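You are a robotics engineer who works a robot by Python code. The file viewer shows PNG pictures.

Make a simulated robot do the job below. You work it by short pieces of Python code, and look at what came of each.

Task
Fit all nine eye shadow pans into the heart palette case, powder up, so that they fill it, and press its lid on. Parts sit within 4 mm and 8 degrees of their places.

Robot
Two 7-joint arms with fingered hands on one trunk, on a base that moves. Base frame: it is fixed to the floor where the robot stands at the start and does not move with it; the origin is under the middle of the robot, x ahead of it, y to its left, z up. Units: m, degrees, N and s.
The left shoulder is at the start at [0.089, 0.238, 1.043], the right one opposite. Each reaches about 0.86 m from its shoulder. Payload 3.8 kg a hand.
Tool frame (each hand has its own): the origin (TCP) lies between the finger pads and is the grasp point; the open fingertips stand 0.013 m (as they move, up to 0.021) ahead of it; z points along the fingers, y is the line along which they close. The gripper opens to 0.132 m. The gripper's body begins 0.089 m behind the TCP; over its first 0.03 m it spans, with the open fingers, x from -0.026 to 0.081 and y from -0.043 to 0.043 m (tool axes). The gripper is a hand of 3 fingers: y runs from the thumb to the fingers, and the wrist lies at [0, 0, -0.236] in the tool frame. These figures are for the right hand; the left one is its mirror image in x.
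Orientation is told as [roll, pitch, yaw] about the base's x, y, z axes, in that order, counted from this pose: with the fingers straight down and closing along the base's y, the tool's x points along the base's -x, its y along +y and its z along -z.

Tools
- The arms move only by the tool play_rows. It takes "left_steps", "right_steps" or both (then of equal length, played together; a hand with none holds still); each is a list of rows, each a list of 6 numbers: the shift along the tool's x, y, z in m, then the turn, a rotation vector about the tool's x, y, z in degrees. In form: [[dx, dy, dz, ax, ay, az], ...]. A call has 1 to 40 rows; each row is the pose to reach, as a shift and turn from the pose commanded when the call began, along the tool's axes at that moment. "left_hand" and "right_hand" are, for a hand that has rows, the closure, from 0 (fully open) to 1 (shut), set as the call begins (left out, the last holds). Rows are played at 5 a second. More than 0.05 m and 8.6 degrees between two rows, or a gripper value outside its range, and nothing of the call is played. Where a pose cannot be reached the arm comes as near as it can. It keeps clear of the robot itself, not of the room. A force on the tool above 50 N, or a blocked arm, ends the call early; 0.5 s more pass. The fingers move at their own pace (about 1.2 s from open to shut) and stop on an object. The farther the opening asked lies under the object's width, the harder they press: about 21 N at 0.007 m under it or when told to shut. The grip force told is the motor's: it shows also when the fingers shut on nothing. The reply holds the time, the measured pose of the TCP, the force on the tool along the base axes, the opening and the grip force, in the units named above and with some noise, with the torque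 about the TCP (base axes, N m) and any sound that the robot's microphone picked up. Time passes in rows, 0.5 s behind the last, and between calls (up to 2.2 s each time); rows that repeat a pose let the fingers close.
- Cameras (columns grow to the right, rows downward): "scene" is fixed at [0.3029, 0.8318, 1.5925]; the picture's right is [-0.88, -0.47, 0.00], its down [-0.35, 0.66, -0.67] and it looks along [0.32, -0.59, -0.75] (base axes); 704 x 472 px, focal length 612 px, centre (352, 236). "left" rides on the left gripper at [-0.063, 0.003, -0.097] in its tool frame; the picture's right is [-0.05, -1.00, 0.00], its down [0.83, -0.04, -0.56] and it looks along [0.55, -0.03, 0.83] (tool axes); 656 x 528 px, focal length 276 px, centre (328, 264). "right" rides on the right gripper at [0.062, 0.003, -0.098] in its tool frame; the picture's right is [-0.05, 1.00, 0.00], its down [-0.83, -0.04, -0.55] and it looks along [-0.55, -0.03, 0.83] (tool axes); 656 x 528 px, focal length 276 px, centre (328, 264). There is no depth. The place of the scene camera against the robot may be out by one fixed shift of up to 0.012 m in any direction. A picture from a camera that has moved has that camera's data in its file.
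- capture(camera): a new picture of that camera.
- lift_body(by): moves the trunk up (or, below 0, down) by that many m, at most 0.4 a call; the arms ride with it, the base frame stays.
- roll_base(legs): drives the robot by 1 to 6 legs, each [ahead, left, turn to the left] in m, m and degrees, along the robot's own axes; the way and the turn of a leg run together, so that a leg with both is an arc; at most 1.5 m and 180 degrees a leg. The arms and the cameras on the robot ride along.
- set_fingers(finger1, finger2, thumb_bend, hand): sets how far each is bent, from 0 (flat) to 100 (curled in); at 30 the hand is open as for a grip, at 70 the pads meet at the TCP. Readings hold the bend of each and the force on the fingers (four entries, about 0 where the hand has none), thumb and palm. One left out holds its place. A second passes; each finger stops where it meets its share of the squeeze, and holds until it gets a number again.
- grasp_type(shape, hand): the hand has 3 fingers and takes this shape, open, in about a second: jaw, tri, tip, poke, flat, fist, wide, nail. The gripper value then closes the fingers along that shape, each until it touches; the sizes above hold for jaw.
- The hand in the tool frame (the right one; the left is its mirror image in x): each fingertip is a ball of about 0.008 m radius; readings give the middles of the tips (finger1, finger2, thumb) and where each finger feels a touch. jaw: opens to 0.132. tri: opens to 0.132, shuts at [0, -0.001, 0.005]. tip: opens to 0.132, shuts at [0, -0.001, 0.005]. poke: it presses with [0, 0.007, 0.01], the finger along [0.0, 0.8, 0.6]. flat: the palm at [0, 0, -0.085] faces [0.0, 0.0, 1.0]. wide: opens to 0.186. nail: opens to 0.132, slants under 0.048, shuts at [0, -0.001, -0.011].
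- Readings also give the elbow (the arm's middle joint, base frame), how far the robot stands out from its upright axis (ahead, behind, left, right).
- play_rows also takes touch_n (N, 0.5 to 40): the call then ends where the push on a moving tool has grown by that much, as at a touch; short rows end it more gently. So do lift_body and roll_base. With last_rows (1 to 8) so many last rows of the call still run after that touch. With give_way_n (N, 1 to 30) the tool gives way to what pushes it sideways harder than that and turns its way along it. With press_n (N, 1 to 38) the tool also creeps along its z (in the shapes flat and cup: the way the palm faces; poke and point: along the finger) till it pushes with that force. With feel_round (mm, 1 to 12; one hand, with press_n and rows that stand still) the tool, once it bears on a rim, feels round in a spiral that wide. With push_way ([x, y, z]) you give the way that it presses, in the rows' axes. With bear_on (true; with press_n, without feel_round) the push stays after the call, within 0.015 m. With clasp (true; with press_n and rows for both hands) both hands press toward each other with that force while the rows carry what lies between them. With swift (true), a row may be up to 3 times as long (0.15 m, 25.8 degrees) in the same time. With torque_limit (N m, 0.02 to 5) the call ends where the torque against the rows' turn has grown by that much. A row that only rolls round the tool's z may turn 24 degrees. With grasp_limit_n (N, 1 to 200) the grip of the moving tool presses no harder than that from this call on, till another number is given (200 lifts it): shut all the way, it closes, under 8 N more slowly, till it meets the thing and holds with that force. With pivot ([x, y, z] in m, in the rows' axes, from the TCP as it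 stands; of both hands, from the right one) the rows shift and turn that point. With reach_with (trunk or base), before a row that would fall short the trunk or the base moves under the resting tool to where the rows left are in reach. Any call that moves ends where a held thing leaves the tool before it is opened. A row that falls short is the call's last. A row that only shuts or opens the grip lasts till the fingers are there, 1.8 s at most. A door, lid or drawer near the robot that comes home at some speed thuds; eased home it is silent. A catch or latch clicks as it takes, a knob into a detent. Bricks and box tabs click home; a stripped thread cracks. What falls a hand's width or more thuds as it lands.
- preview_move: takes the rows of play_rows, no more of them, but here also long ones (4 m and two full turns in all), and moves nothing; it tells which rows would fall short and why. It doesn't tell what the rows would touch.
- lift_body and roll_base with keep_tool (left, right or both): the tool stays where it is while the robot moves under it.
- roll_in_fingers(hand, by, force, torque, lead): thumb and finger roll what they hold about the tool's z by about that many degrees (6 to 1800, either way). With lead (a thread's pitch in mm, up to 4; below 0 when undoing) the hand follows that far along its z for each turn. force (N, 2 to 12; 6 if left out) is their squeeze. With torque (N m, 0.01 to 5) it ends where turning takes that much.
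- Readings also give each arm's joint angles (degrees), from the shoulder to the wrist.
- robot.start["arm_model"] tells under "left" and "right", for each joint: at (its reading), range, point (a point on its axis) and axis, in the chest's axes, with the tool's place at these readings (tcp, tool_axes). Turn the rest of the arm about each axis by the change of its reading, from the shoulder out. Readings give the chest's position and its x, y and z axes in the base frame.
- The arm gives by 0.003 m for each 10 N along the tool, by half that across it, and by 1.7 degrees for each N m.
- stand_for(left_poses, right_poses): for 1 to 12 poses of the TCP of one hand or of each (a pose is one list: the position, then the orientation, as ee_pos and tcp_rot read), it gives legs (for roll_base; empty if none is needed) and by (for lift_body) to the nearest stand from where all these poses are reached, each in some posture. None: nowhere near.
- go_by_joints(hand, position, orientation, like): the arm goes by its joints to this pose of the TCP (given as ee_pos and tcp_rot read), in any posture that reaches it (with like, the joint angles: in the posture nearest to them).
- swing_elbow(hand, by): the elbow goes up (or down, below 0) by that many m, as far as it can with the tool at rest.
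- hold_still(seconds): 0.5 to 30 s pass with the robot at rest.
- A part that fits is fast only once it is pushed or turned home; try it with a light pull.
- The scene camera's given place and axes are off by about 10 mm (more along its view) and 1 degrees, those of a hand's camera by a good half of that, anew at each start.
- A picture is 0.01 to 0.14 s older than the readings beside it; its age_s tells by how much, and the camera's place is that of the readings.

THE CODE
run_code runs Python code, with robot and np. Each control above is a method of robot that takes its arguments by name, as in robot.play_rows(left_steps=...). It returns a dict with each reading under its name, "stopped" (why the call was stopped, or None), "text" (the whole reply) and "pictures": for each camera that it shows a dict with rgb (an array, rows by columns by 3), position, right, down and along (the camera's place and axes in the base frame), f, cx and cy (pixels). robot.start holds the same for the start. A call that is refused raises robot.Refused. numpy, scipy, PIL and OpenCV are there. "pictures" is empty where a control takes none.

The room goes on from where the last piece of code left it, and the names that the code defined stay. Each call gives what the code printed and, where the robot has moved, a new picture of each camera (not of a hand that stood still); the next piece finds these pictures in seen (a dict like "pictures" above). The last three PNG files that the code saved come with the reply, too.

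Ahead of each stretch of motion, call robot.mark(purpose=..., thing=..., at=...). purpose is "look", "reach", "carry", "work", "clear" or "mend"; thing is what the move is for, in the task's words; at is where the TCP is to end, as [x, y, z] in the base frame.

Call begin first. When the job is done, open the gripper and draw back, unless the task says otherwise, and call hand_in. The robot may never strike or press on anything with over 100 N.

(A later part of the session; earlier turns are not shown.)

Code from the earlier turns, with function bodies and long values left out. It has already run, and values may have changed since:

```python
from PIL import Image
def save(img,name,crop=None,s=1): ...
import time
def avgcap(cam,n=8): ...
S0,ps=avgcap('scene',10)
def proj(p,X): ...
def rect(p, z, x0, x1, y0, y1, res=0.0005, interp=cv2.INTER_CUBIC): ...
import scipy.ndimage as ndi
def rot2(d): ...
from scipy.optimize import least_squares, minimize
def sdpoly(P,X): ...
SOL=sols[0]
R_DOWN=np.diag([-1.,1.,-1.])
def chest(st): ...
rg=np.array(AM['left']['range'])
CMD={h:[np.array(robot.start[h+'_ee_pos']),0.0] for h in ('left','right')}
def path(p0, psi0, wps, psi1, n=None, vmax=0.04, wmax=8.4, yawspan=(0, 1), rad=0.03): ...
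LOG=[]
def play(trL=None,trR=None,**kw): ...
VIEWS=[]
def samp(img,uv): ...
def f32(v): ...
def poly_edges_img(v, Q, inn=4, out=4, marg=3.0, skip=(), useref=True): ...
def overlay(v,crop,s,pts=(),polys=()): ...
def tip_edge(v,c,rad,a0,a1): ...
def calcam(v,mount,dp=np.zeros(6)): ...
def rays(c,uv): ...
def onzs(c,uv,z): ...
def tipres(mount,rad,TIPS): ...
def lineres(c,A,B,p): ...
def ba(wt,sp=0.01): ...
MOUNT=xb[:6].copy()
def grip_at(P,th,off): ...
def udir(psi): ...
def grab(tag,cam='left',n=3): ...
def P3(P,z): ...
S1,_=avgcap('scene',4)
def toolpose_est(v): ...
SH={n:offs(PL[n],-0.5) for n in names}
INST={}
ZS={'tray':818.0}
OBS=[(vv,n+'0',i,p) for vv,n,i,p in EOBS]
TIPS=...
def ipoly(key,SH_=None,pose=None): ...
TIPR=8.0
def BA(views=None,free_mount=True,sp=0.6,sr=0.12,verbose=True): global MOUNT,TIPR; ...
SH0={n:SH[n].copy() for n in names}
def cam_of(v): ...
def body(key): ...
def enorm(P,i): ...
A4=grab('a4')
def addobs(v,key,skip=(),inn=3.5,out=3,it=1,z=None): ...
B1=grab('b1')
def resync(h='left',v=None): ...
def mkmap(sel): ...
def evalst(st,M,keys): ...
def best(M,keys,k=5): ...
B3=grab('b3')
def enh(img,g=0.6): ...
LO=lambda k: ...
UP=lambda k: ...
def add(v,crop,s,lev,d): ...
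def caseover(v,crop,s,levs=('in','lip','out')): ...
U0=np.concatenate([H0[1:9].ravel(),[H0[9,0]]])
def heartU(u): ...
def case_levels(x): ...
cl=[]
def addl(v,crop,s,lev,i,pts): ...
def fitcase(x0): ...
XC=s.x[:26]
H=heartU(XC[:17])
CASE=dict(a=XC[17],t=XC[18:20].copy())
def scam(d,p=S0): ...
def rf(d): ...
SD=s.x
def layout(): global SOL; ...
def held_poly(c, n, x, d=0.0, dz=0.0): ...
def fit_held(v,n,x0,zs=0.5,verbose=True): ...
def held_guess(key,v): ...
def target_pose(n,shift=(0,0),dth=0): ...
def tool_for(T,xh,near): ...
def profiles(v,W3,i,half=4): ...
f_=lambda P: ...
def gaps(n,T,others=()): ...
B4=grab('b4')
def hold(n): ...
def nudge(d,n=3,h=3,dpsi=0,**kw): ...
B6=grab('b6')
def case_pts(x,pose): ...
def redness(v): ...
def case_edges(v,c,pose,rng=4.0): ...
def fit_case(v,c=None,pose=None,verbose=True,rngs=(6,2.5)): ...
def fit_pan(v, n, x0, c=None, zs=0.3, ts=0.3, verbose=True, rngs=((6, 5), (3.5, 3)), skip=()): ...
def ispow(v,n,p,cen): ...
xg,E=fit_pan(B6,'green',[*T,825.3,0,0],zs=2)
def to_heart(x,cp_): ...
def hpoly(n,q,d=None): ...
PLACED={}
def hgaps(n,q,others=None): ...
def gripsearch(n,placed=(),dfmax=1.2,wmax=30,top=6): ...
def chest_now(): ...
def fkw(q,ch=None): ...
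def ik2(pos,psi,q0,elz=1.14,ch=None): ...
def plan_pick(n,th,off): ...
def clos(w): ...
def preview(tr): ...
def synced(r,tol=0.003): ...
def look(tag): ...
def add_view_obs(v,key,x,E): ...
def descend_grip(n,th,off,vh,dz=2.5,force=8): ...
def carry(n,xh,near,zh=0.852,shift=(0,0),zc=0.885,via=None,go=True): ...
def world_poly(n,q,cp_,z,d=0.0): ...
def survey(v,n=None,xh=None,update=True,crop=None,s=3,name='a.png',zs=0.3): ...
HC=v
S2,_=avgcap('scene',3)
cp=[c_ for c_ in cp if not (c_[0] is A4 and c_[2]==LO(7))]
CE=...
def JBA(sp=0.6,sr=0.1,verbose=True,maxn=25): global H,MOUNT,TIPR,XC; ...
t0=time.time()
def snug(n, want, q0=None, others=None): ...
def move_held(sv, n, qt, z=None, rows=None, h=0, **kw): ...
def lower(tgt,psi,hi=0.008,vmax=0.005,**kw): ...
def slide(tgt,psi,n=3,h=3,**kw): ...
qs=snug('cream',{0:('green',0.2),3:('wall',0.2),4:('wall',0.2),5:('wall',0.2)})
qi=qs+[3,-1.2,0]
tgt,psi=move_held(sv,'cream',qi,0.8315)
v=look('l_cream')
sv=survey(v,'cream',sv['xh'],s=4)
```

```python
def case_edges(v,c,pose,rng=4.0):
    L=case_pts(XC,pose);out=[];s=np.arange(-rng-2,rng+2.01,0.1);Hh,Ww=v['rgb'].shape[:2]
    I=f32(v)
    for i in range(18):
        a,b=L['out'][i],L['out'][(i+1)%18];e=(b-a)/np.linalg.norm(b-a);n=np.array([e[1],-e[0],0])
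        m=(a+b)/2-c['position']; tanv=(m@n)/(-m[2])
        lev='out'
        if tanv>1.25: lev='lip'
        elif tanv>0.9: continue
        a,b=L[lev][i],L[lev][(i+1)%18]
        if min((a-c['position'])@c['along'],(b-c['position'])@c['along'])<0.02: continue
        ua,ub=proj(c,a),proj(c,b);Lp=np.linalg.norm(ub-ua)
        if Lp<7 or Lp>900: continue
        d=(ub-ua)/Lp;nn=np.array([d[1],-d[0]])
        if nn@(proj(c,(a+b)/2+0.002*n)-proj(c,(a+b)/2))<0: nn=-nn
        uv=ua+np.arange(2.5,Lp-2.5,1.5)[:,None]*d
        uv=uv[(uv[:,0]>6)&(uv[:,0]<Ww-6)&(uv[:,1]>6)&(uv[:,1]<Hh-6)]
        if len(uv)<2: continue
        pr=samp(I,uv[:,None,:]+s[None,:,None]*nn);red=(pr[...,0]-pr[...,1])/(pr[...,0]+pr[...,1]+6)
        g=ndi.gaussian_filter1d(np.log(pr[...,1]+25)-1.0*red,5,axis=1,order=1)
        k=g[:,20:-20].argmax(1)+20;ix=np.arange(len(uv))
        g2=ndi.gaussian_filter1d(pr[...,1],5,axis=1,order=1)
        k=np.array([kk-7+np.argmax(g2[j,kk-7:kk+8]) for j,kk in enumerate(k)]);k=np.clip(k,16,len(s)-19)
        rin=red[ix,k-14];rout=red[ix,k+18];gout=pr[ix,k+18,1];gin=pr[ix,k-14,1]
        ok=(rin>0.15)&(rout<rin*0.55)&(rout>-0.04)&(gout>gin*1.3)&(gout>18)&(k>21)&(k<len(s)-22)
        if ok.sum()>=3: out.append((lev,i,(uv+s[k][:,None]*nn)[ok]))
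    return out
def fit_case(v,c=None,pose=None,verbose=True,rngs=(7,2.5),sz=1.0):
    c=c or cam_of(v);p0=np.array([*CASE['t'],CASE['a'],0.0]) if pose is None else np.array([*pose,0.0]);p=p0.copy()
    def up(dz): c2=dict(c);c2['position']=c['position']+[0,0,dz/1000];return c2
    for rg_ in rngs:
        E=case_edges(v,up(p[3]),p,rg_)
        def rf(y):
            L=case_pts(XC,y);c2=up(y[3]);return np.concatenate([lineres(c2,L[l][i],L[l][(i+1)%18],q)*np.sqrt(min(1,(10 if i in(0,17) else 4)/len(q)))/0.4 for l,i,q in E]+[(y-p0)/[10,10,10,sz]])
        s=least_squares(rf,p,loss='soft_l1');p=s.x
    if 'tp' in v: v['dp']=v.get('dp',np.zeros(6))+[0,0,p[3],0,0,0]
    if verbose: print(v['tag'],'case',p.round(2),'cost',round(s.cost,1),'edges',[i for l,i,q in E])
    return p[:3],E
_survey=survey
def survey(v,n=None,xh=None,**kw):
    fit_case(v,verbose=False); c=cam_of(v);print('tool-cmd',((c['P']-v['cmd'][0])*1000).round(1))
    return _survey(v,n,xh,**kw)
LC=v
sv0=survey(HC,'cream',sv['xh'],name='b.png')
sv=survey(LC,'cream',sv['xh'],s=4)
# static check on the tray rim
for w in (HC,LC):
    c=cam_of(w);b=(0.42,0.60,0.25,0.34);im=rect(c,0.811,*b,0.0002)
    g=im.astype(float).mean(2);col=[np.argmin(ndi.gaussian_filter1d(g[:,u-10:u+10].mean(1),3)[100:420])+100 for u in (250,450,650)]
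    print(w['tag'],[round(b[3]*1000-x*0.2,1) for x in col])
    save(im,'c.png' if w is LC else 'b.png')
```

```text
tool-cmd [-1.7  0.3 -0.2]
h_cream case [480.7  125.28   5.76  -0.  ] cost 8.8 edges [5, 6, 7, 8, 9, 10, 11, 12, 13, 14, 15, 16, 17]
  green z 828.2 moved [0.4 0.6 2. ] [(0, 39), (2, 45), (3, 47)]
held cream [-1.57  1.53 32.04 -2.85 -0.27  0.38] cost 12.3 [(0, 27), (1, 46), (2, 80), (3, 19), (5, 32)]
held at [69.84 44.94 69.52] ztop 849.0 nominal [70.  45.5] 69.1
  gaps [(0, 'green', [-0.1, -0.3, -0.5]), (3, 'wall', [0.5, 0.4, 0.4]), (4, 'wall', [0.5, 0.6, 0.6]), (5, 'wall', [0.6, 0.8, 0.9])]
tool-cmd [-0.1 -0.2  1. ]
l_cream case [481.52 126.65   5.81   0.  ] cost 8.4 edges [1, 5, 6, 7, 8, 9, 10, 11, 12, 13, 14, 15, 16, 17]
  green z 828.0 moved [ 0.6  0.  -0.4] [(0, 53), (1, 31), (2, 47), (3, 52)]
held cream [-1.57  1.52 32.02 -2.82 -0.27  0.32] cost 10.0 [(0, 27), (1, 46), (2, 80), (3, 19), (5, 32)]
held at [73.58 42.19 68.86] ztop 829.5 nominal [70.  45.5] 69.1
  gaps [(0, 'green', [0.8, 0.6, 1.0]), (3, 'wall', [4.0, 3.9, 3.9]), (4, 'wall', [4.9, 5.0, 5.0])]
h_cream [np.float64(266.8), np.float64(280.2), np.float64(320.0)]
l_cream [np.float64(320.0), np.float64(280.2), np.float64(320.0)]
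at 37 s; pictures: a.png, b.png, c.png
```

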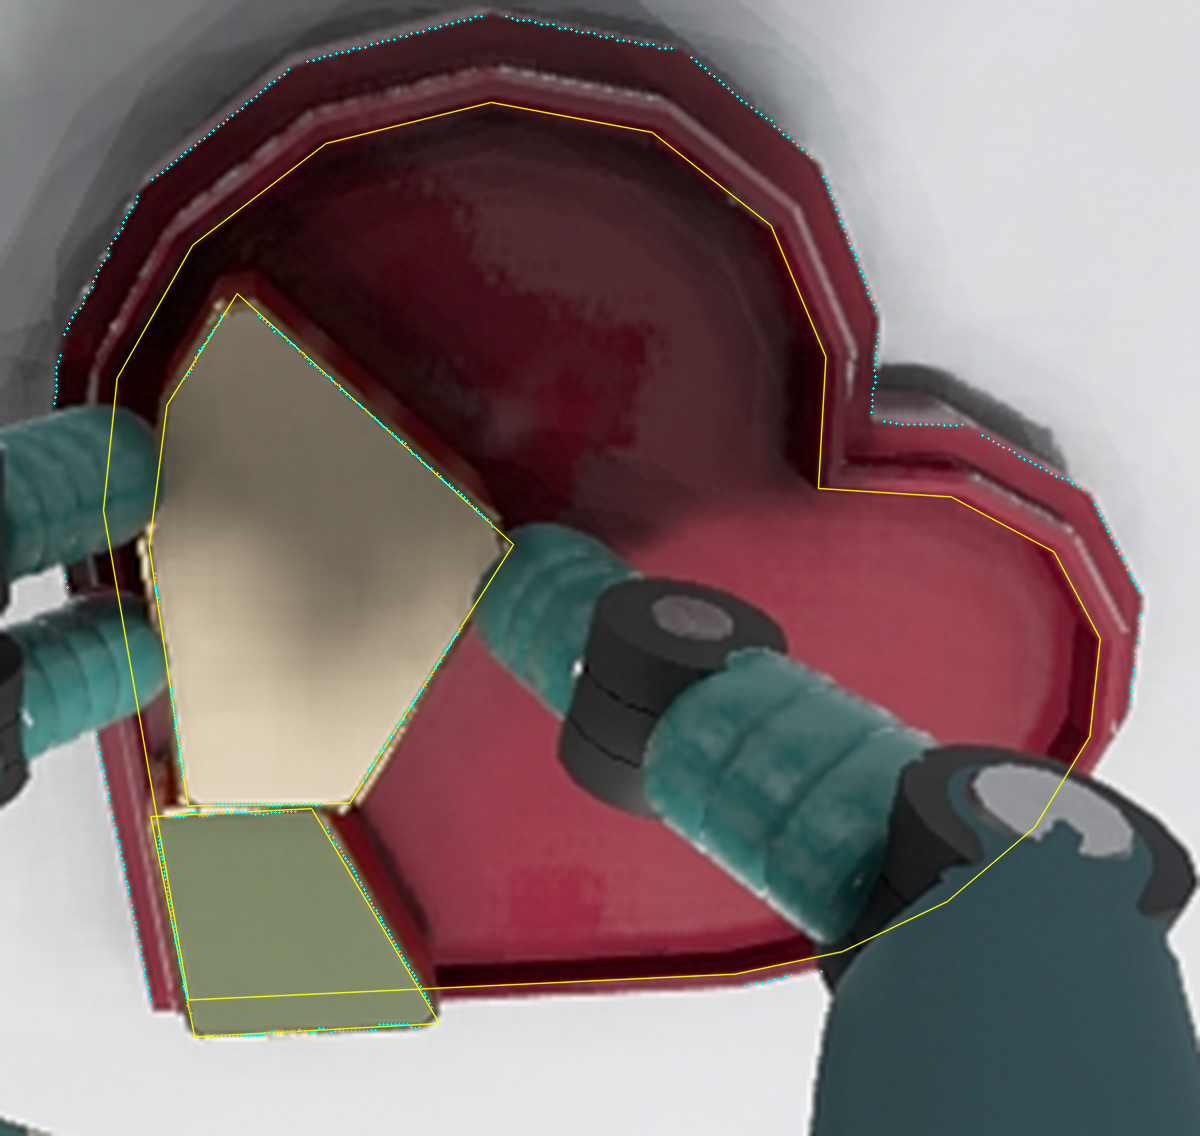

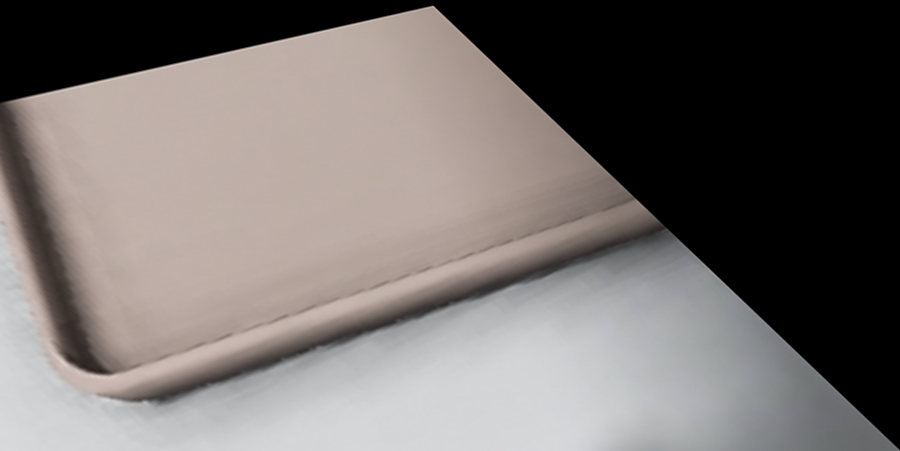

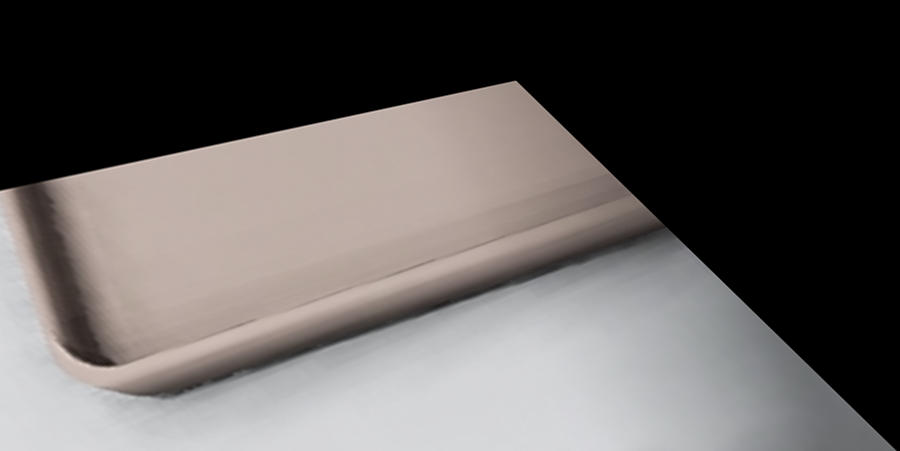

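```python
S3,_=avgcap('scene',4)
print(seen.keys())
Rn,_=avgcap('right',4)
crop=(362,205,412,265)
save(np.hstack([np.array(Image.fromarray(enh(w['rgb'],0.7).astype(np.uint8)).crop(crop).resize((500,600),Image.BICUBIC)) for w in (S0,S2,S3)]),'a.png')
for w in (S0,S1,S2,S3):
    c=scam(SD,w);w['tag']='s';w2={k:w[k] for k in ('rgb','tag')};E=case_edges(w2,c,np.array([*CASE['t'],CASE['a']]),3);L=case_levels(XC)
    print([(i,round(float(np.median(lineres(c,L[l][i],L[l][(i+1)%18],q_))),2)) for l,i,q_ in E])
for w in (S0,S2,S3):
    I=w['rgb'];red=I[...,0]-I[...,1]
    print([round(float(np.interp(0.5,(np.maximum.accumulate(red[y,364:378])-red[y,364])/(red[y,364:378].max()-red[y,364]),np.arange(14))),2) for y in (230,234,238)],
          [round(float((I[246:266,x,1]<90).sum()),1) for x in (385,390,395)])
if 'right' in seen:
    crop=(340,385,440,455)
    save(np.vstack([np.array(Image.fromarray(np.asarray(w['rgb']).astype(np.uint8)).crop(crop).resize((1000,700),Image.BICUBIC)) for w in (seen['right'],Rn)]),'b.png');print(seen['right']['position'],Rn['position'])
```

```text
dict_keys(['scene', 'right', 'left'])
[(0, 2.0), (1, 1.5), (5, 2.0), (6, 0.9), (11, 0.8), (12, 0.1), (13, 1.15), (17, 0.8)]
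[(5, 2.1), (6, 0.9), (11, 0.8), (12, 0.1), (13, 0.85)]
[(6, 0.9), (10, 0.8), (11, 0.8), (12, 0.1), (13, 0.15), (14, 0.6), (16, -1.0), (17, -0.7)]
[(6, 0.9), (10, 0.8), (11, 0.7), (12, 0.1), (13, 0.15), (17, -0.9)]
[6.58, 6.09, 6.79] [12.0, 13.0, 14.0]
[6.69, 6.52, 7.14] [20.0, 20.0, 20.0]
[6.94, 6.68, 6.98] [19.0, 20.0, 20.0]
[ 0.3261 -0.3631  1.0774] [ 0.3261 -0.3631  1.0774]
at 37 s; pictures: a.png, b.png
```

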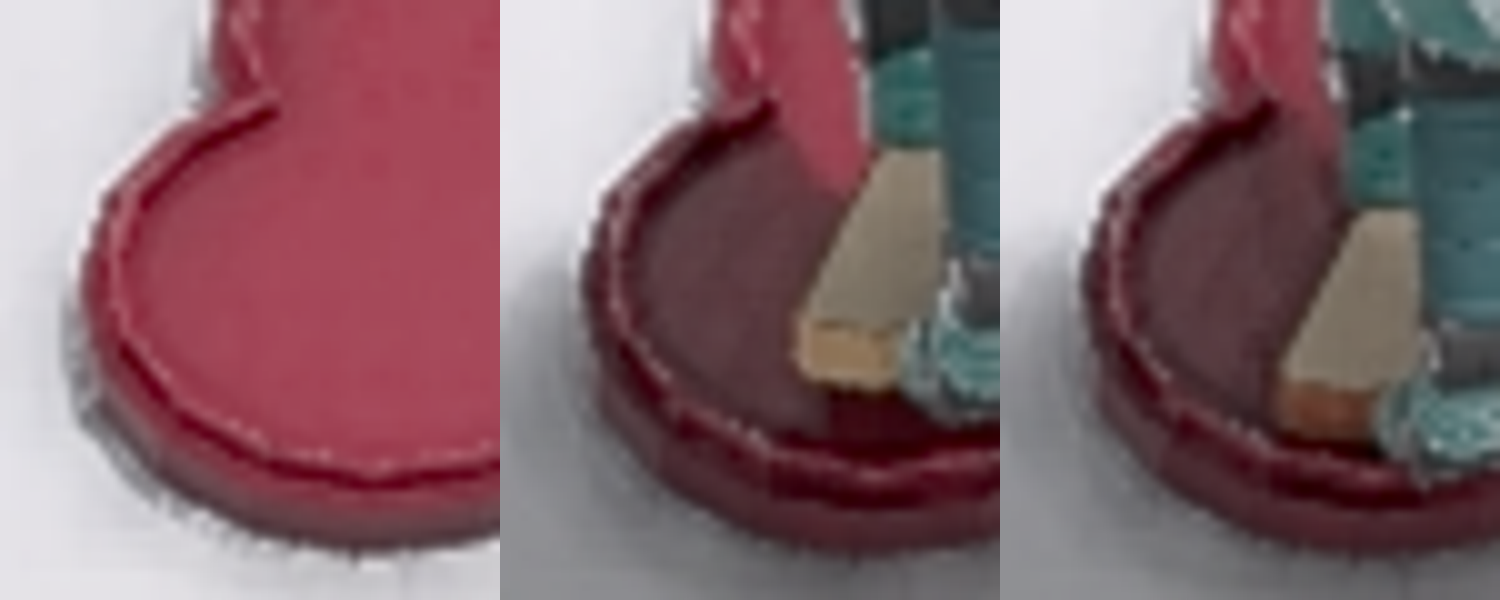

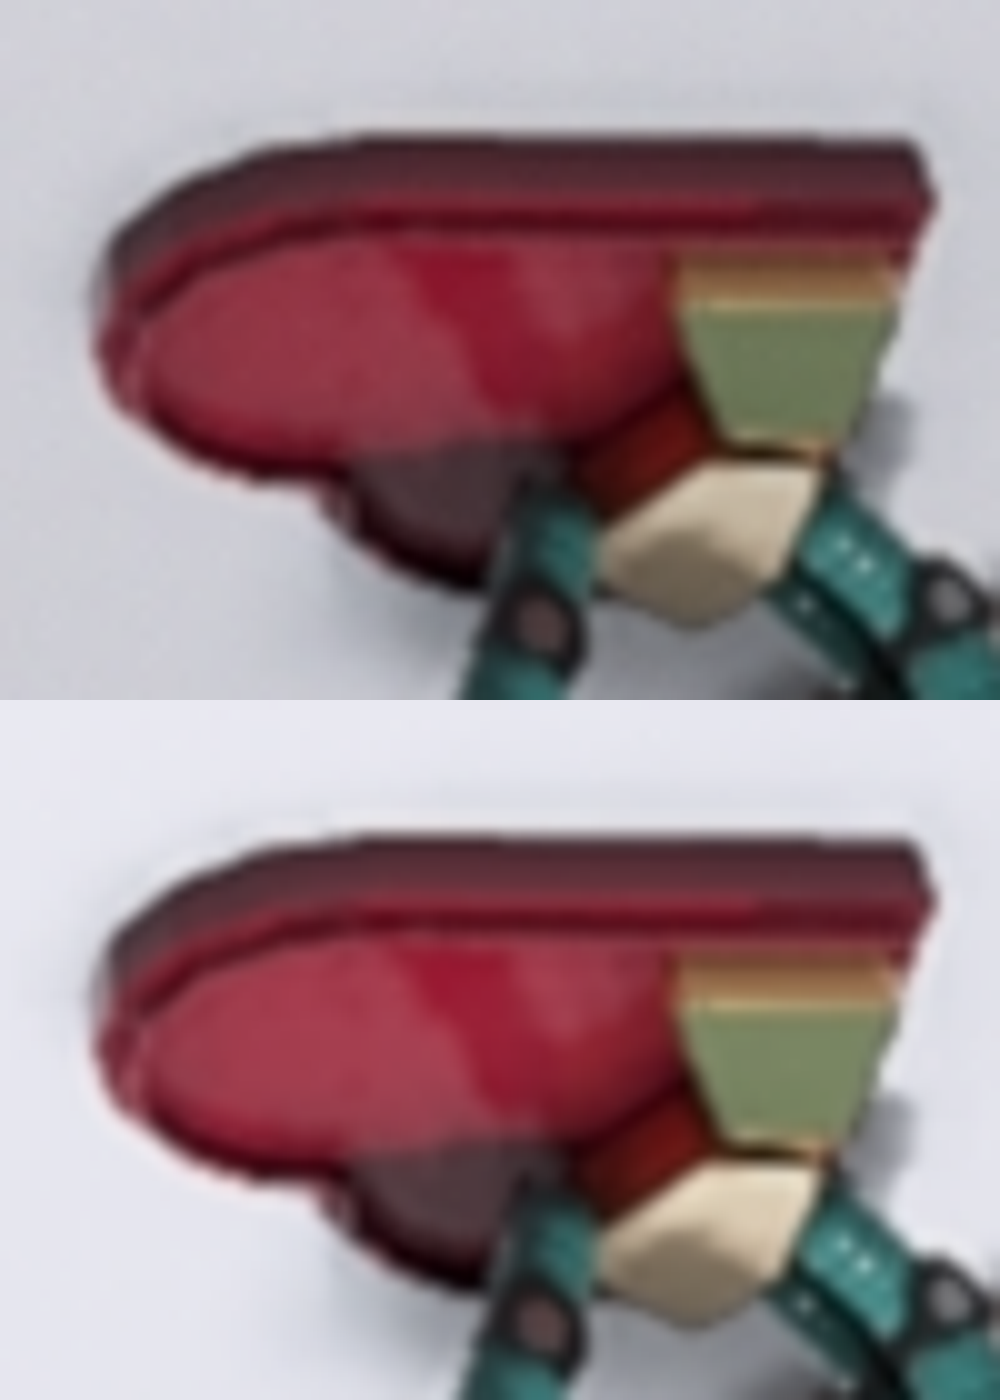

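```python
PLACED['green']=(PLACED['green']+sv['res']['green'])/2
qs=snug('cream',{0:('green',0.2),3:('wall',0.1),4:('wall',0.1),5:('wall',0.1)});print(qs)
tgt,psi=move_held(sv,'cream',qs)
r=slide(tgt,psi,n=4)
v=look('s_cream');sv=survey(v,'cream',sv['xh'],s=4)
```

```text
[70.12332976 45.71078421 68.61718667]
slide [-3.8   3.14  0.  ] -0.24
t 38.5 stopped None | pos [0.5491, 0.178, 0.83] rot [-0.1, 0.0, 42.6] F [0.1, -0.4, -0.1] open 0.0354 grip 7.8
   tips [[-0.0123, 0.0244, 0.0049], [0.0127, 0.0229, 0.0049], [0.0001, -0.0285, 0.0039]] ff [3.8, 2.9, 0.1, 0.1, 6.7, 0.0] q [-47.6, 129.5, 71.0, 108.8, -75.9, 71.9, 12.6] elbow [0.3803, 0.4117, 1.1505]
   > left_mean force: [0.21, -0.77, -0.61]
   > left_touch: [[-0.0114, 0.0203, 0.0051], [0.0113, 0.0163, 0.005], [-0.0018, -0.0227, 0.0032]]
   > right_mean force: [0.25, 0.1, -0.15]
   > left joints allow a turn about the tool's z of: [180.0, -160.0]
cam-cmd [-1.1 -1.6 -0.6] [-0.11  0.17  0.08] ee-cmd [ 0.2 -1.3 -1.4]
tool-cmd [-0.2 -0.7 -0.6]
s_cream case [482.37 125.95   5.82  -0.  ] cost 9.3 edges [1, 5, 6, 7, 8, 9, 10, 11, 12, 13, 14, 15, 16, 17]
  green z 828.1 moved [ 0.4  0.2 -0.1] [(0, 53), (1, 32), (2, 47), (3, 53)]
held cream [-1.52  0.99 32.12 -2.83  0.2   0.31] cost 12.1 [(0, 27), (1, 48), (2, 80), (3, 20), (5, 25)]
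held at [69.48 45.53 68.89] ztop 827.9 nominal [70.  45.5] 69.1
  gaps [(0, 'green', [-0.0, -0.3, -0.6]), (3, 'wall', [0.1, 0.0, -0.1]), (4, 'wall', [-0.0, -0.0, 0.0]), (5, 'wall', [-0.0, -0.1, -0.1])]
at 39 s; pictures: scene, left, a.png
```

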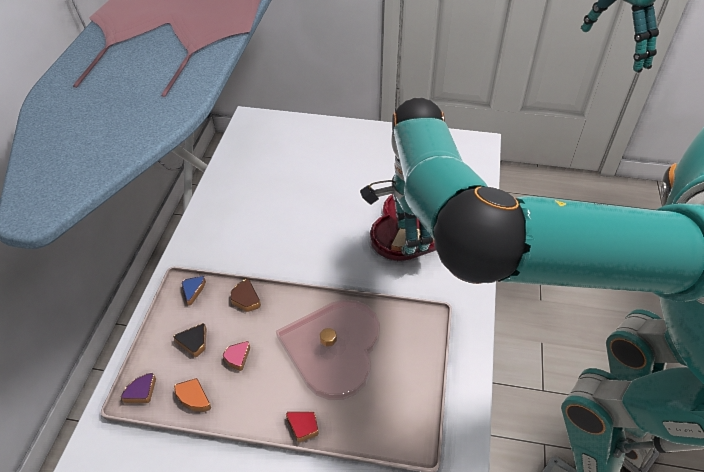

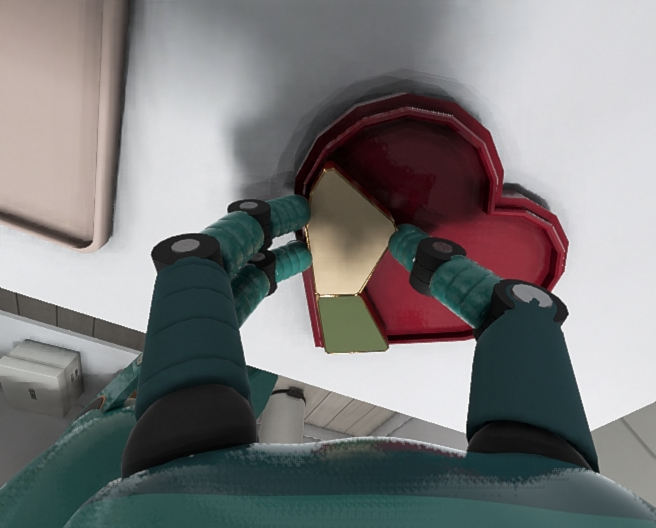

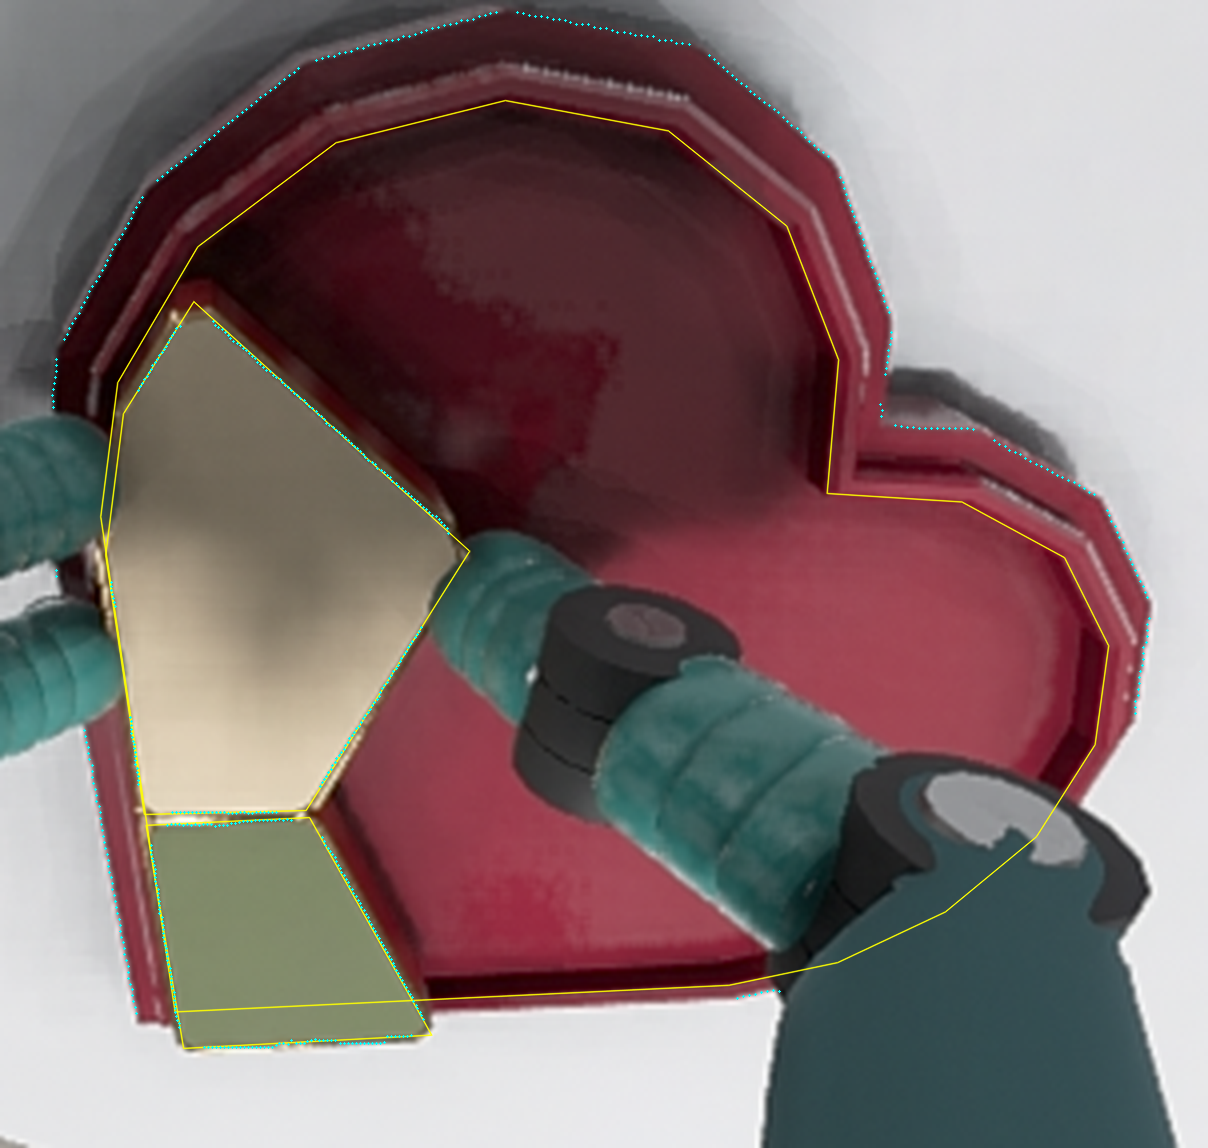

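```python
def release(n,sv,extra=9):
    robot.mark(purpose='clear',thing=n+' eye shadow pan',at=[*map(float,CMD['left'][0]+[0,0,0.05])])
    r=play(hold(1),left_hand=clos(LOG[-1]['left_opening']*1000+extra+1))
    PLACED[n]=sv['qh'].copy();v=look('r_'+n);s2=survey(v,s=4,zs=1.0)
    if n in s2['res']: PLACED[n]=s2['res'][n]
    print(n,PLACED[n].round(2),hgaps(n,PLACED[n]));return s2
sv=release('cream',sv)
for n in ('purple','pink','blue','orange'): gs=gripsearch(n,['green','cream'],top=4)
```

```text
t 39.6 stopped None | pos [0.5491, 0.178, 0.8301] rot [-0.1, 0.0, 42.6] F [-0.4, -0.5, 0.2] open 0.0441 grip 0.0
   tips [[-0.0126, 0.0305, 0.0061], [0.0128, 0.0307, 0.0036], [-0.0006, -0.0316, 0.0041]] ff [0.0, 0.0, 0.0, 0.0, 0.0, 0.0] q [-47.6, 129.5, 71.0, 108.8, -75.9, 71.9, 12.6] elbow [0.3803, 0.4117, 1.1505]
   > left_mean force: [-0.28, -0.54, -0.16]
   > right_mean force: [0.17, 0.1, 0.02]
   > left joints allow a turn about the tool's z of: [180.0, -160.0]
cam-cmd [-1.  -1.6 -0.4] [-0.11  0.17  0.08] ee-cmd [ 0.2 -1.3 -1.3]
tool-cmd [-0.2 -0.7 -0.5]
r_cream case [482.35 125.95   5.81   0.01] cost 12.4 edges [1, 5, 6, 7, 8, 9, 10, 11, 12, 13, 14, 15, 16, 17]
  green z 828.5 moved [ 0.7  0.4 -0.1] [(0, 53), (1, 32), (2, 47), (3, 53)]
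  cream z 825.9 moved [ 0.5 -0.3  0.4] [(0, 30), (1, 63), (2, 82), (3, 23), (4, 26), (5, 55)]
cream [69.95 45.28 69.31] [(0, 'green', [0.0, -0.2, -0.4]), (3, 'wall', [0.2, 0.2, 0.1]), (4, 'wall', [0.3, 0.4, 0.4]), (5, 'wall', [0.4, 0.5, 0.7])]
   purple 271 -2.0 worst 27 w 34.9 df -0.9 [  2.   2. -16.] {'cream': 1.4, 'red': 1.3, 'pink': -15.5} psi_place -173
   purple 266 3.0 worst 11 w 35.5 df 1.2 [ -3.  -3. -11.] {'cream': -4.1, 'red': -4.8, 'pink': -15.4} psi_place -178
   purple 44 -1.0 worst 15 w 37.1 df 0.6 [14. -9. -0.] {'cream': -8.5, 'red': -7.0, 'pink': -5.5} psi_place -40
   purple 52 -4.0 worst 16 w 37.3 df 0.8 [ 22. -23.   1.] {'cream': -7.3, 'red': -8.1, 'pink': -5.9} psi_place -32
   pink 87 0.0 worst 9 w 31.9 df 1.2 [-3. -3. -9.] {'cream': 1.7, 'purple': -15.1, 'brown': -15.3} psi_place 3
   pink 87 5.0 worst 9 w 32.9 df 1.2 [-3. -3. -9.] {'purple': -15.2, 'brown': -14.7} psi_place 3
   pink 289 0.0 worst 22 w 29.7 df 0.3 [ 31. -31. -19.] {'red': 2.5, 'purple': -15.2, 'brown': -15.6} psi_place -155
   pink 209 0.0 worst 24 w 41.1 df -0.0 [  1. -16.  -9.] {'cream': 1.0, 'red': -15.0, 'purple': -0.9, 'brown': -8.1} psi_place 125
   blue 226 -3.0 worst 16 w 32.5 df 0.1 [  1. -12.   1.] {'orange': 3.8, 'black': -1.4, 'brown': -13.1} psi_place 142
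   blue 87 0.0 worst 29 w 30.3 df 0.9 [ -2.  -2. -29.] {'red': 3.4, 'black': -15.2, 'brown': -3.5} psi_place 3
   blue 85 7.0 worst 27 w 33.6 df 0.9 [ 22.  -4. -27.] {'orange': 1.8, 'black': -15.2, 'brown': -11.3} psi_place 1
   orange 95 0.0 worst 7 w 34.4 df -1.0 [2. 2. 7.] {'black': 1.1, 'brown': -15.7, 'blue': 0.4} psi_place 11
   orange 95 -5.0 worst 7 w 35.2 df -1.0 [2. 2. 7.] {'black': -3.9, 'brown': -15.4, 'blue': -4.3} psi_place 11
   orange 270 9.0 worst 9 w 34.0 df 0.5 [ 12. -12.   3.] {'brown': -15.7, 'blue': 2.7} psi_place -174
   orange 90 5.0 worst 12 w 33.9 df 1.1 [-3. -3. 12.] {'brown': -15.6} psi_place 6
at 40 s; pictures: scene, left, a.png
```

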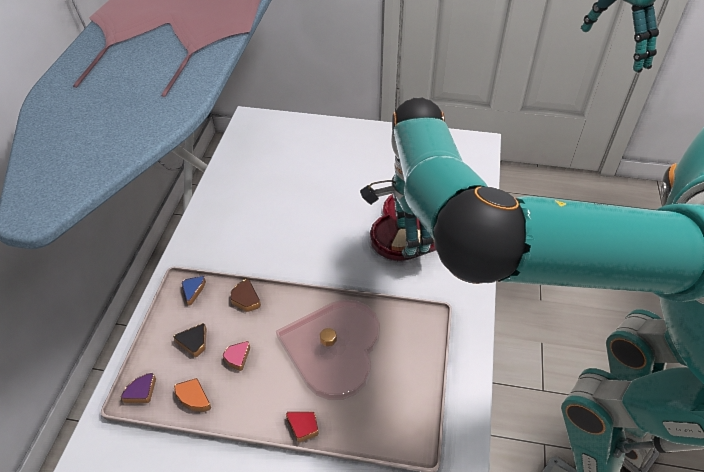

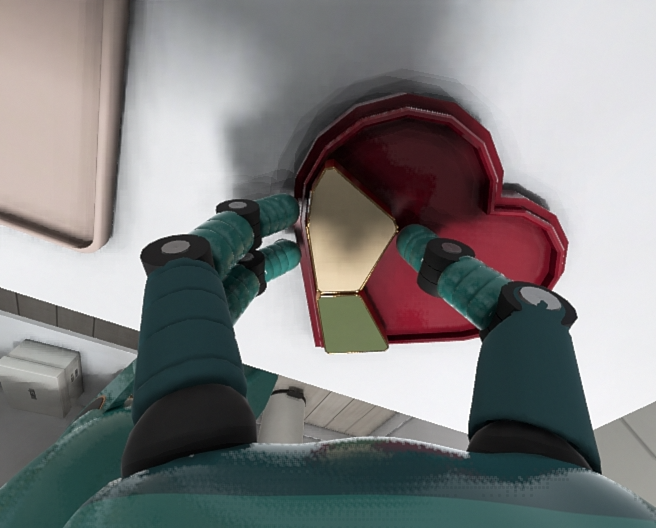

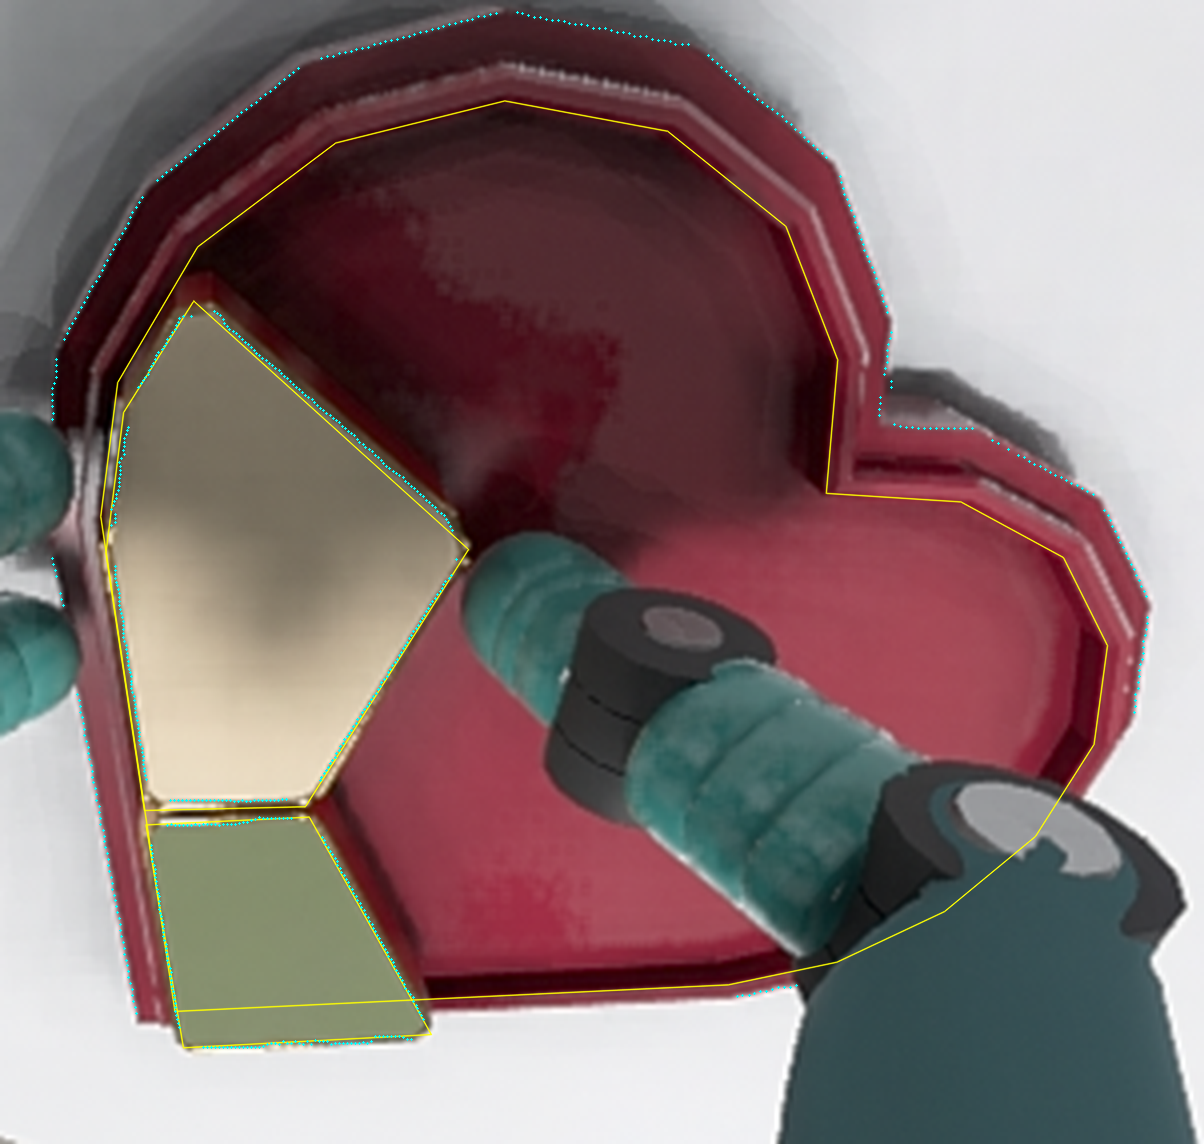

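```python
def rel_cam(v):
    # camera expressed in the heart frame (z as in the world), from the case seen in that picture
    cp_,_=fit_case(v,verbose=False);c=cam_of(v);Rz=np.eye(3);Rz[:2,:2]=rot2(-cp_[2]);t=np.array([*cp_[:2],0])/1000
    d={k:c[k] for k in ('f','cx','cy','rgb')}
    for k in ('right','down','along'): d[k]=Rz@c[k]
    d['position']=Rz@(c['position']-t);d['P']=Rz@(c['P']-t);d['R']=Rz@c['R'];return d
CW=dict(P=np.zeros(3),R=R_DOWN)
def multi_fit(n,views,x0,ts=10,zs=10):
    cs=[rel_cam(w) for w in views];Es=[fit_pan(w,n,x0,c=c,zs=2,ts=2,verbose=False,rngs=((5,4),(3.5,3)))[1] for w,c in zip(views,cs)]
    def rf(y):
        W=held_poly(CW,n,y)
        return np.concatenate([lineres(c,W[i],W[(i+1)%len(W)],p)*np.sqrt(min(1,6/len(p)))/0.4 for c,E in zip(cs,Es) for i,p in E]+[y[4:6]/ts,[(y[3]-x0[3])/zs]])
    s=least_squares(rf,x0,loss='soft_l1');W=held_poly(CW,n,s.x)
    print(n,s.x.round(2),'cost',round(s.cost,1),'corner z',(W[:,2]*1000).round(1))
    for w,c,E in zip(views,cs,Es): print('  ',w['tag'],[(i,round(float(np.median(lineres(c,W[i],W[(i+1)%len(W)],p))),1)) for i,p in E])
    return s.x
V={w['tag']:w for w in VIEWS if w['cam']=='left'}
x=multi_fit('green',[V[t] for t in ('b6','h_cream','l_cream','r_cream')],np.array([*PLACED['green'],827.5,0,0]))
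x=multi_fit('green',[V[t] for t in ('b6','h_cream','l_cream','r_cream')],np.array([*PLACED['green'],826,0,0]),0.01,0.01)
save(enh(V['r_cream']['rgb'],0.7),'a.png',(305,270,405,360),12)
Rn,_=avgcap('right',6);save(Rn['rgb'],'b.png',(380,390,445,455),16)
```

```text
green [ 28.08   4.06 196.04 827.44   0.13   0.62] cost 86.4 corner z [827.3 827.2 827.4 827.7]
   b6 [(0, 0.2), (1, 0.2), (2, 0.4), (3, 0.3)]
   h_cream [(0, -0.3), (2, -0.5), (3, 0.2)]
   l_cream [(0, -0.3), (1, 0.3), (2, -0.1), (3, 0.2)]
   r_cream [(0, -0.4), (1, 0.2), (2, -0.2), (3, 0.0)]
green [ 27.99   4.07 196.08 827.07  -0.     0.  ] cost 213.7 corner z [827.1 827.1 827.1 827.1]
   b6 [(0, -0.0), (1, -0.2), (2, 0.1), (3, 0.7)]
   h_cream [(0, -0.3), (2, -0.5), (3, -0.3)]
   l_cream [(0, -0.3), (1, 0.7), (2, -0.1), (3, -0.5)]
   r_cream [(0, -0.5), (1, 0.4), (2, -0.2), (3, -0.5)]
at 40 s; pictures: a.png, b.png
```

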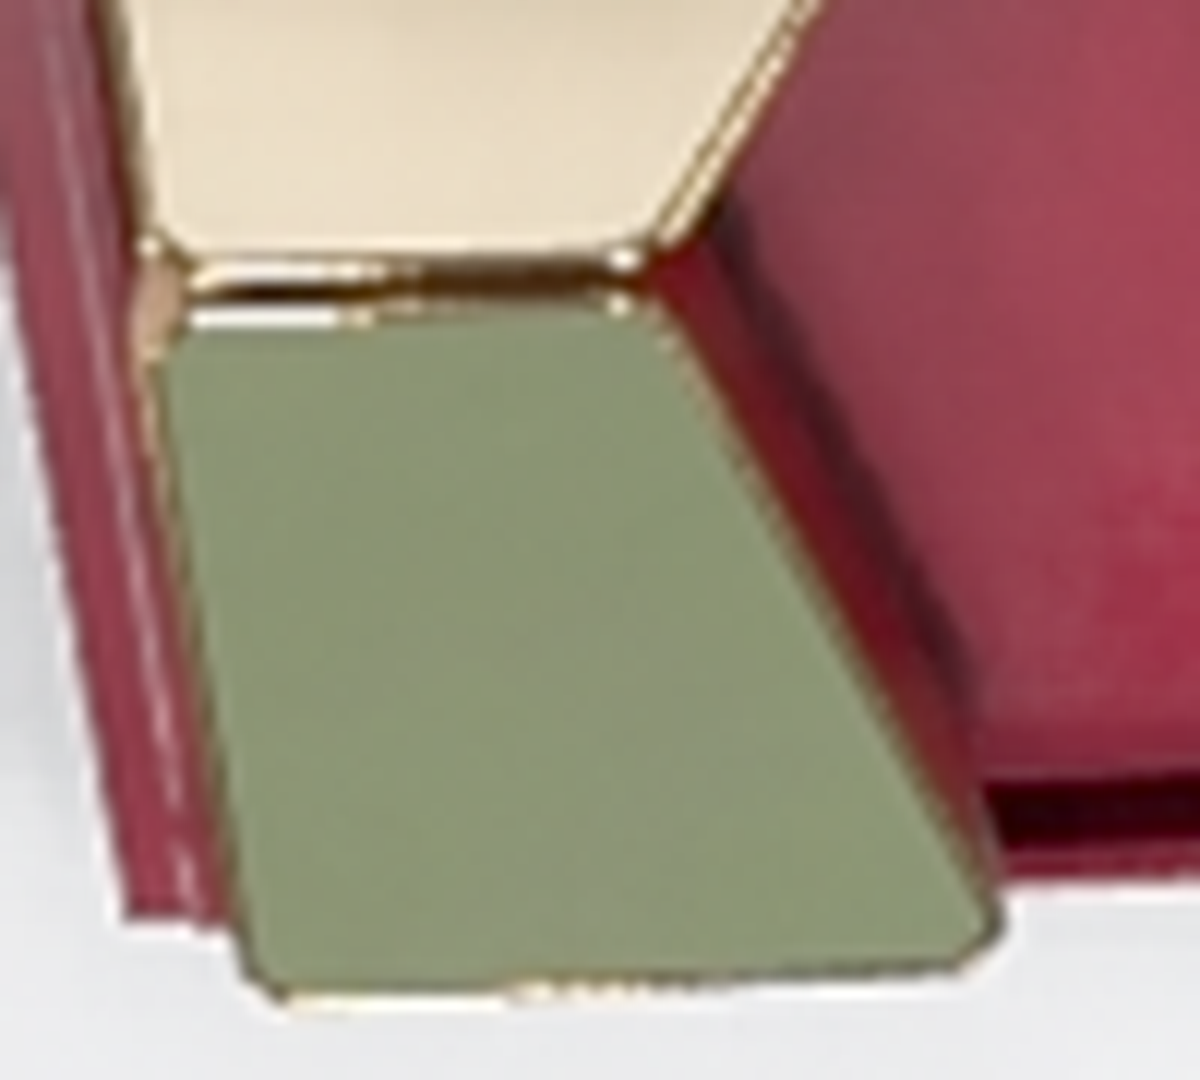

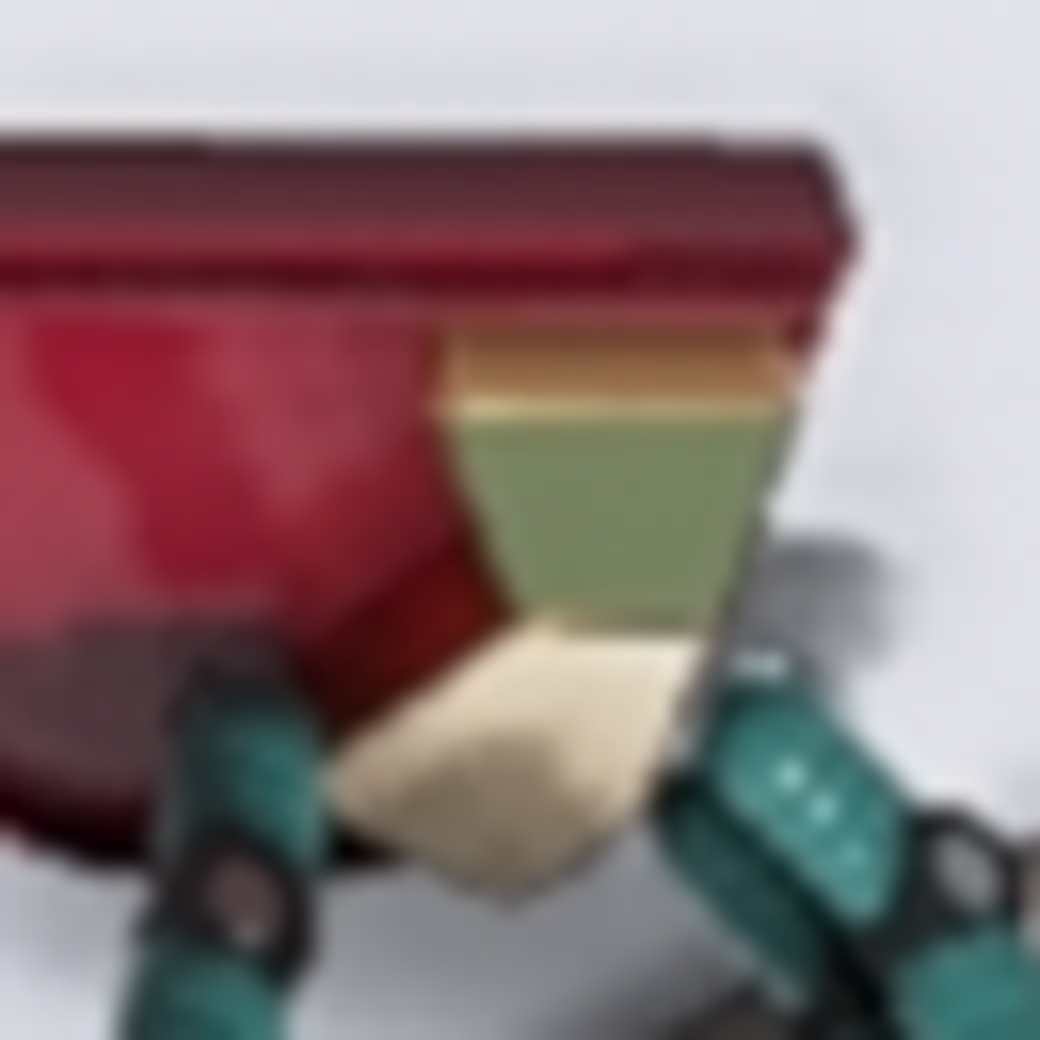

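```python
for k in ('green0','green1','cream0','red0'):
    n=INST[k]['name'];INST[k]['z']='t_'+n;ZS['t_'+n]=ZS['tray']
_OBS=OBS;OBS=[o for o in OBS if o[1]!='greenC'];_M=MOUNT.copy();_SH=dict(SH)
s=BA()
OBS=_OBS;MOUNT=_M;SH.update(_SH)
for k in ('green0','green1','cream0','red0'): INST[k]['z']='tray'
```

```text
mount [  0.54   7.54 -13.22  -0.31  -0.53  -0.48   8.04] {'t_cream': np.float64(818.97), 't_green': np.float64(818.78), 't_red': np.float64(819.56)} cost 176.3
  a1 [-0.11 -0.63  0.06 -0.11  0.06  0.02] fit-cmd [-0.2 -0.2 -0.4] fit-cam [ 0.7 -2.   0.3]
  a2 [-0.28 -0.5  -0.34  0.01 -0.07 -0.01] fit-cmd [-0.2 -0.8 -0.8] fit-cam [0.8 0.5 0.4]
  start [ 0.61  0.38 -0.02  0.04 -0.09  0.09] fit-cmd [0.4 0.6 0.3] fit-cam [0.4 0.6 0.3]
  a3 [ 0.38  0.12 -0.16  0.04  0.01 -0.06] fit-cmd [ 0.5  0.3 -0.4] fit-cam [ 0.1 -0.5 -0.6]
  a4 [-0.46 -0.07  0.61  0.    0.05  0.01] fit-cmd [0.  0.4 0.5] fit-cam [-0.9 -0.8  0.6]
  c_hover [-0.03  0.66 -0.02 -0.04  0.01  0.02] fit-cmd [ 0.2  0.5 -0.2] fit-cam [0.2 0.8 0.4]
at 40 s; pictures: none, as the robot has not moved
```

```python
PLACED['green']=x[:3].copy();ZS['case']=826.8
for k in [k for k in ZS if k.startswith('t_')]: ZS.pop(k)
POSES={'purple':(0.768,0.605,120),'p_purple':(0.588,0.187,-173),'pink':(0.678,0.4955,106),'p_pink':(0.591,0.157,3),'blue':(0.813,0.4275,96),'p_blue':(0.55,0.086,142),
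'orange':(0.696,0.578,150),'p_orange':(0.588,0.081,8),'red':(0.535,0.54,-42),'p_red':(0.559,0.142,133),'lid':(0.567,0.415,0)}
for st in [(0.17,0.05,0),(0.16,0.12,-5),(0.15,0.16,-5),(0.14,0.20,-5),(0.13,0.17,-15),(0.12,0.2,-20),(0.17,0.12,5)]:
    ch=chest(st);kn=np.array([[0.14,0.13],[0.14,-0.13]])@rot2(st[2]).T+st[:2]
    s_='%s knee u %.3f\n'%(st,(kn@[0.955,0.297]).max())
    for k,(x_,y_,ps) in POSES.items():
        rg_=rg.copy();rg[6]=[-400,400]
        q,e,el=ik2(np.array([x_,y_,0.825]),ps,np.array([120,70,-95,100,-75,80,ps-30.]),1.12,ch);rg[:]=rg_
        s_+='   %s %s%s'%(k,'' if e<0.5 else 'X',q[[0,1,3,6]].round().astype(int).tolist())
    print(s_)
```

```text
(0.17, 0.05, 0) knee u 0.350
   purple [124, 74, 43, 14]   p_purple [121, 69, 125, -181]   pink [112, 97, 94, 37]   p_pink [122, 63, 122, -2]   blue [124, 67, 59, 19]   p_blue [125, 50, 123, 151]   orange [114, 95, 77, 64]   p_orange [125, 49, 115, 10]   red [130, 124, 117, -114]   p_red [123, 61, 128, 136]   lid [71, 107, 126, -47]
(0.16, 0.12, -5) knee u 0.367
   purple [119, 87, 63, 32]   p_purple [122, 62, 122, -173]   pink [108, 99, 103, 49]   p_pink [124, 57, 118, 5]   blue [122, 71, 69, 30]   p_blue [126, 44, 116, 155]   orange [108, 101, 89, 76]   p_orange [126, 43, 109, 14]   red [128, 127, 128, -102]   p_red [124, 54, 123, 142]   lid [87, 105, 133, -33]
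(0.15, 0.16, -5) knee u 0.370
   purple [119, 85, 67, 39]   p_purple [124, 55, 116, -172]   pink [113, 94, 104, 54]   p_pink [125, 50, 111, 5]   blue [123, 66, 66, 34]   p_blue [128, 37, 108, 154]   orange [111, 97, 92, 83]   p_orange [128, 37, 100, 12]   red [134, 121, 131, -93]   p_red [126, 47, 115, 142]   lid [108, 98, 132, -26]
(0.14, 0.2, -5) knee u 0.372
   purple [120, 81, 69, 44]   p_purple [125, 48, 109, -172]   pink [115, 89, 104, 60]   p_pink [127, 43, 104, 5]   blue [125, 60, 63, 36]   p_blue [129, 30, 99, 151]   orange [114, 93, 94, 88]   p_orange [130, 29, 90, 10]   red [156, 115, 132, -85]   p_red [127, 40, 107, 141]   lid [114, 90, 131, -20]
(0.13, 0.17, -15) knee u 0.362
   purple [113, 98, 71, 39]   p_purple [121, 67, 121, -169]   pink [77, 107, 107, 54]   p_pink [123, 62, 116, 8]   blue [120, 80, 73, 36]   p_blue [125, 49, 113, 157]   orange [25, 109, 92, 82]   p_orange [125, 48, 106, 16]   red [123, 135, 132, -96]   p_red [123, 59, 120, 145]   lid [169, 113, 134, -27]
(0.12, 0.2, -20) knee u 0.364
   purple [105, 104, 76, 43]   p_purple [121, 69, 120, -167]   pink [166, 113, 108, 57]   p_pink [122, 64, 116, 10]   blue [119, 85, 75, 39]   p_blue [125, 50, 111, 158]   orange [143, 117, 98, 85]   p_orange [125, 50, 104, 17]   red [122, 139, 135, -92]   p_red [123, 60, 119, 147]   lid [154, 116, 137, -23]
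(0.17, 0.12, 5) knee u 0.362
   purple [124, 69, 54, 29]   p_purple [125, 49, 114, -177]   pink [118, 84, 97, 48]   p_pink [126, 44, 110, 0]   blue [126, 53, 56, 25]   p_blue [129, 32, 108, 150]   orange [118, 85, 83, 76]   p_orange [129, 31, 100, 8]   red [43, 108, 122, -99]   p_red [127, 42, 115, 137]   lid [114, 90, 127, -33]
at 40 s; pictures: none, as the robot has not moved
```

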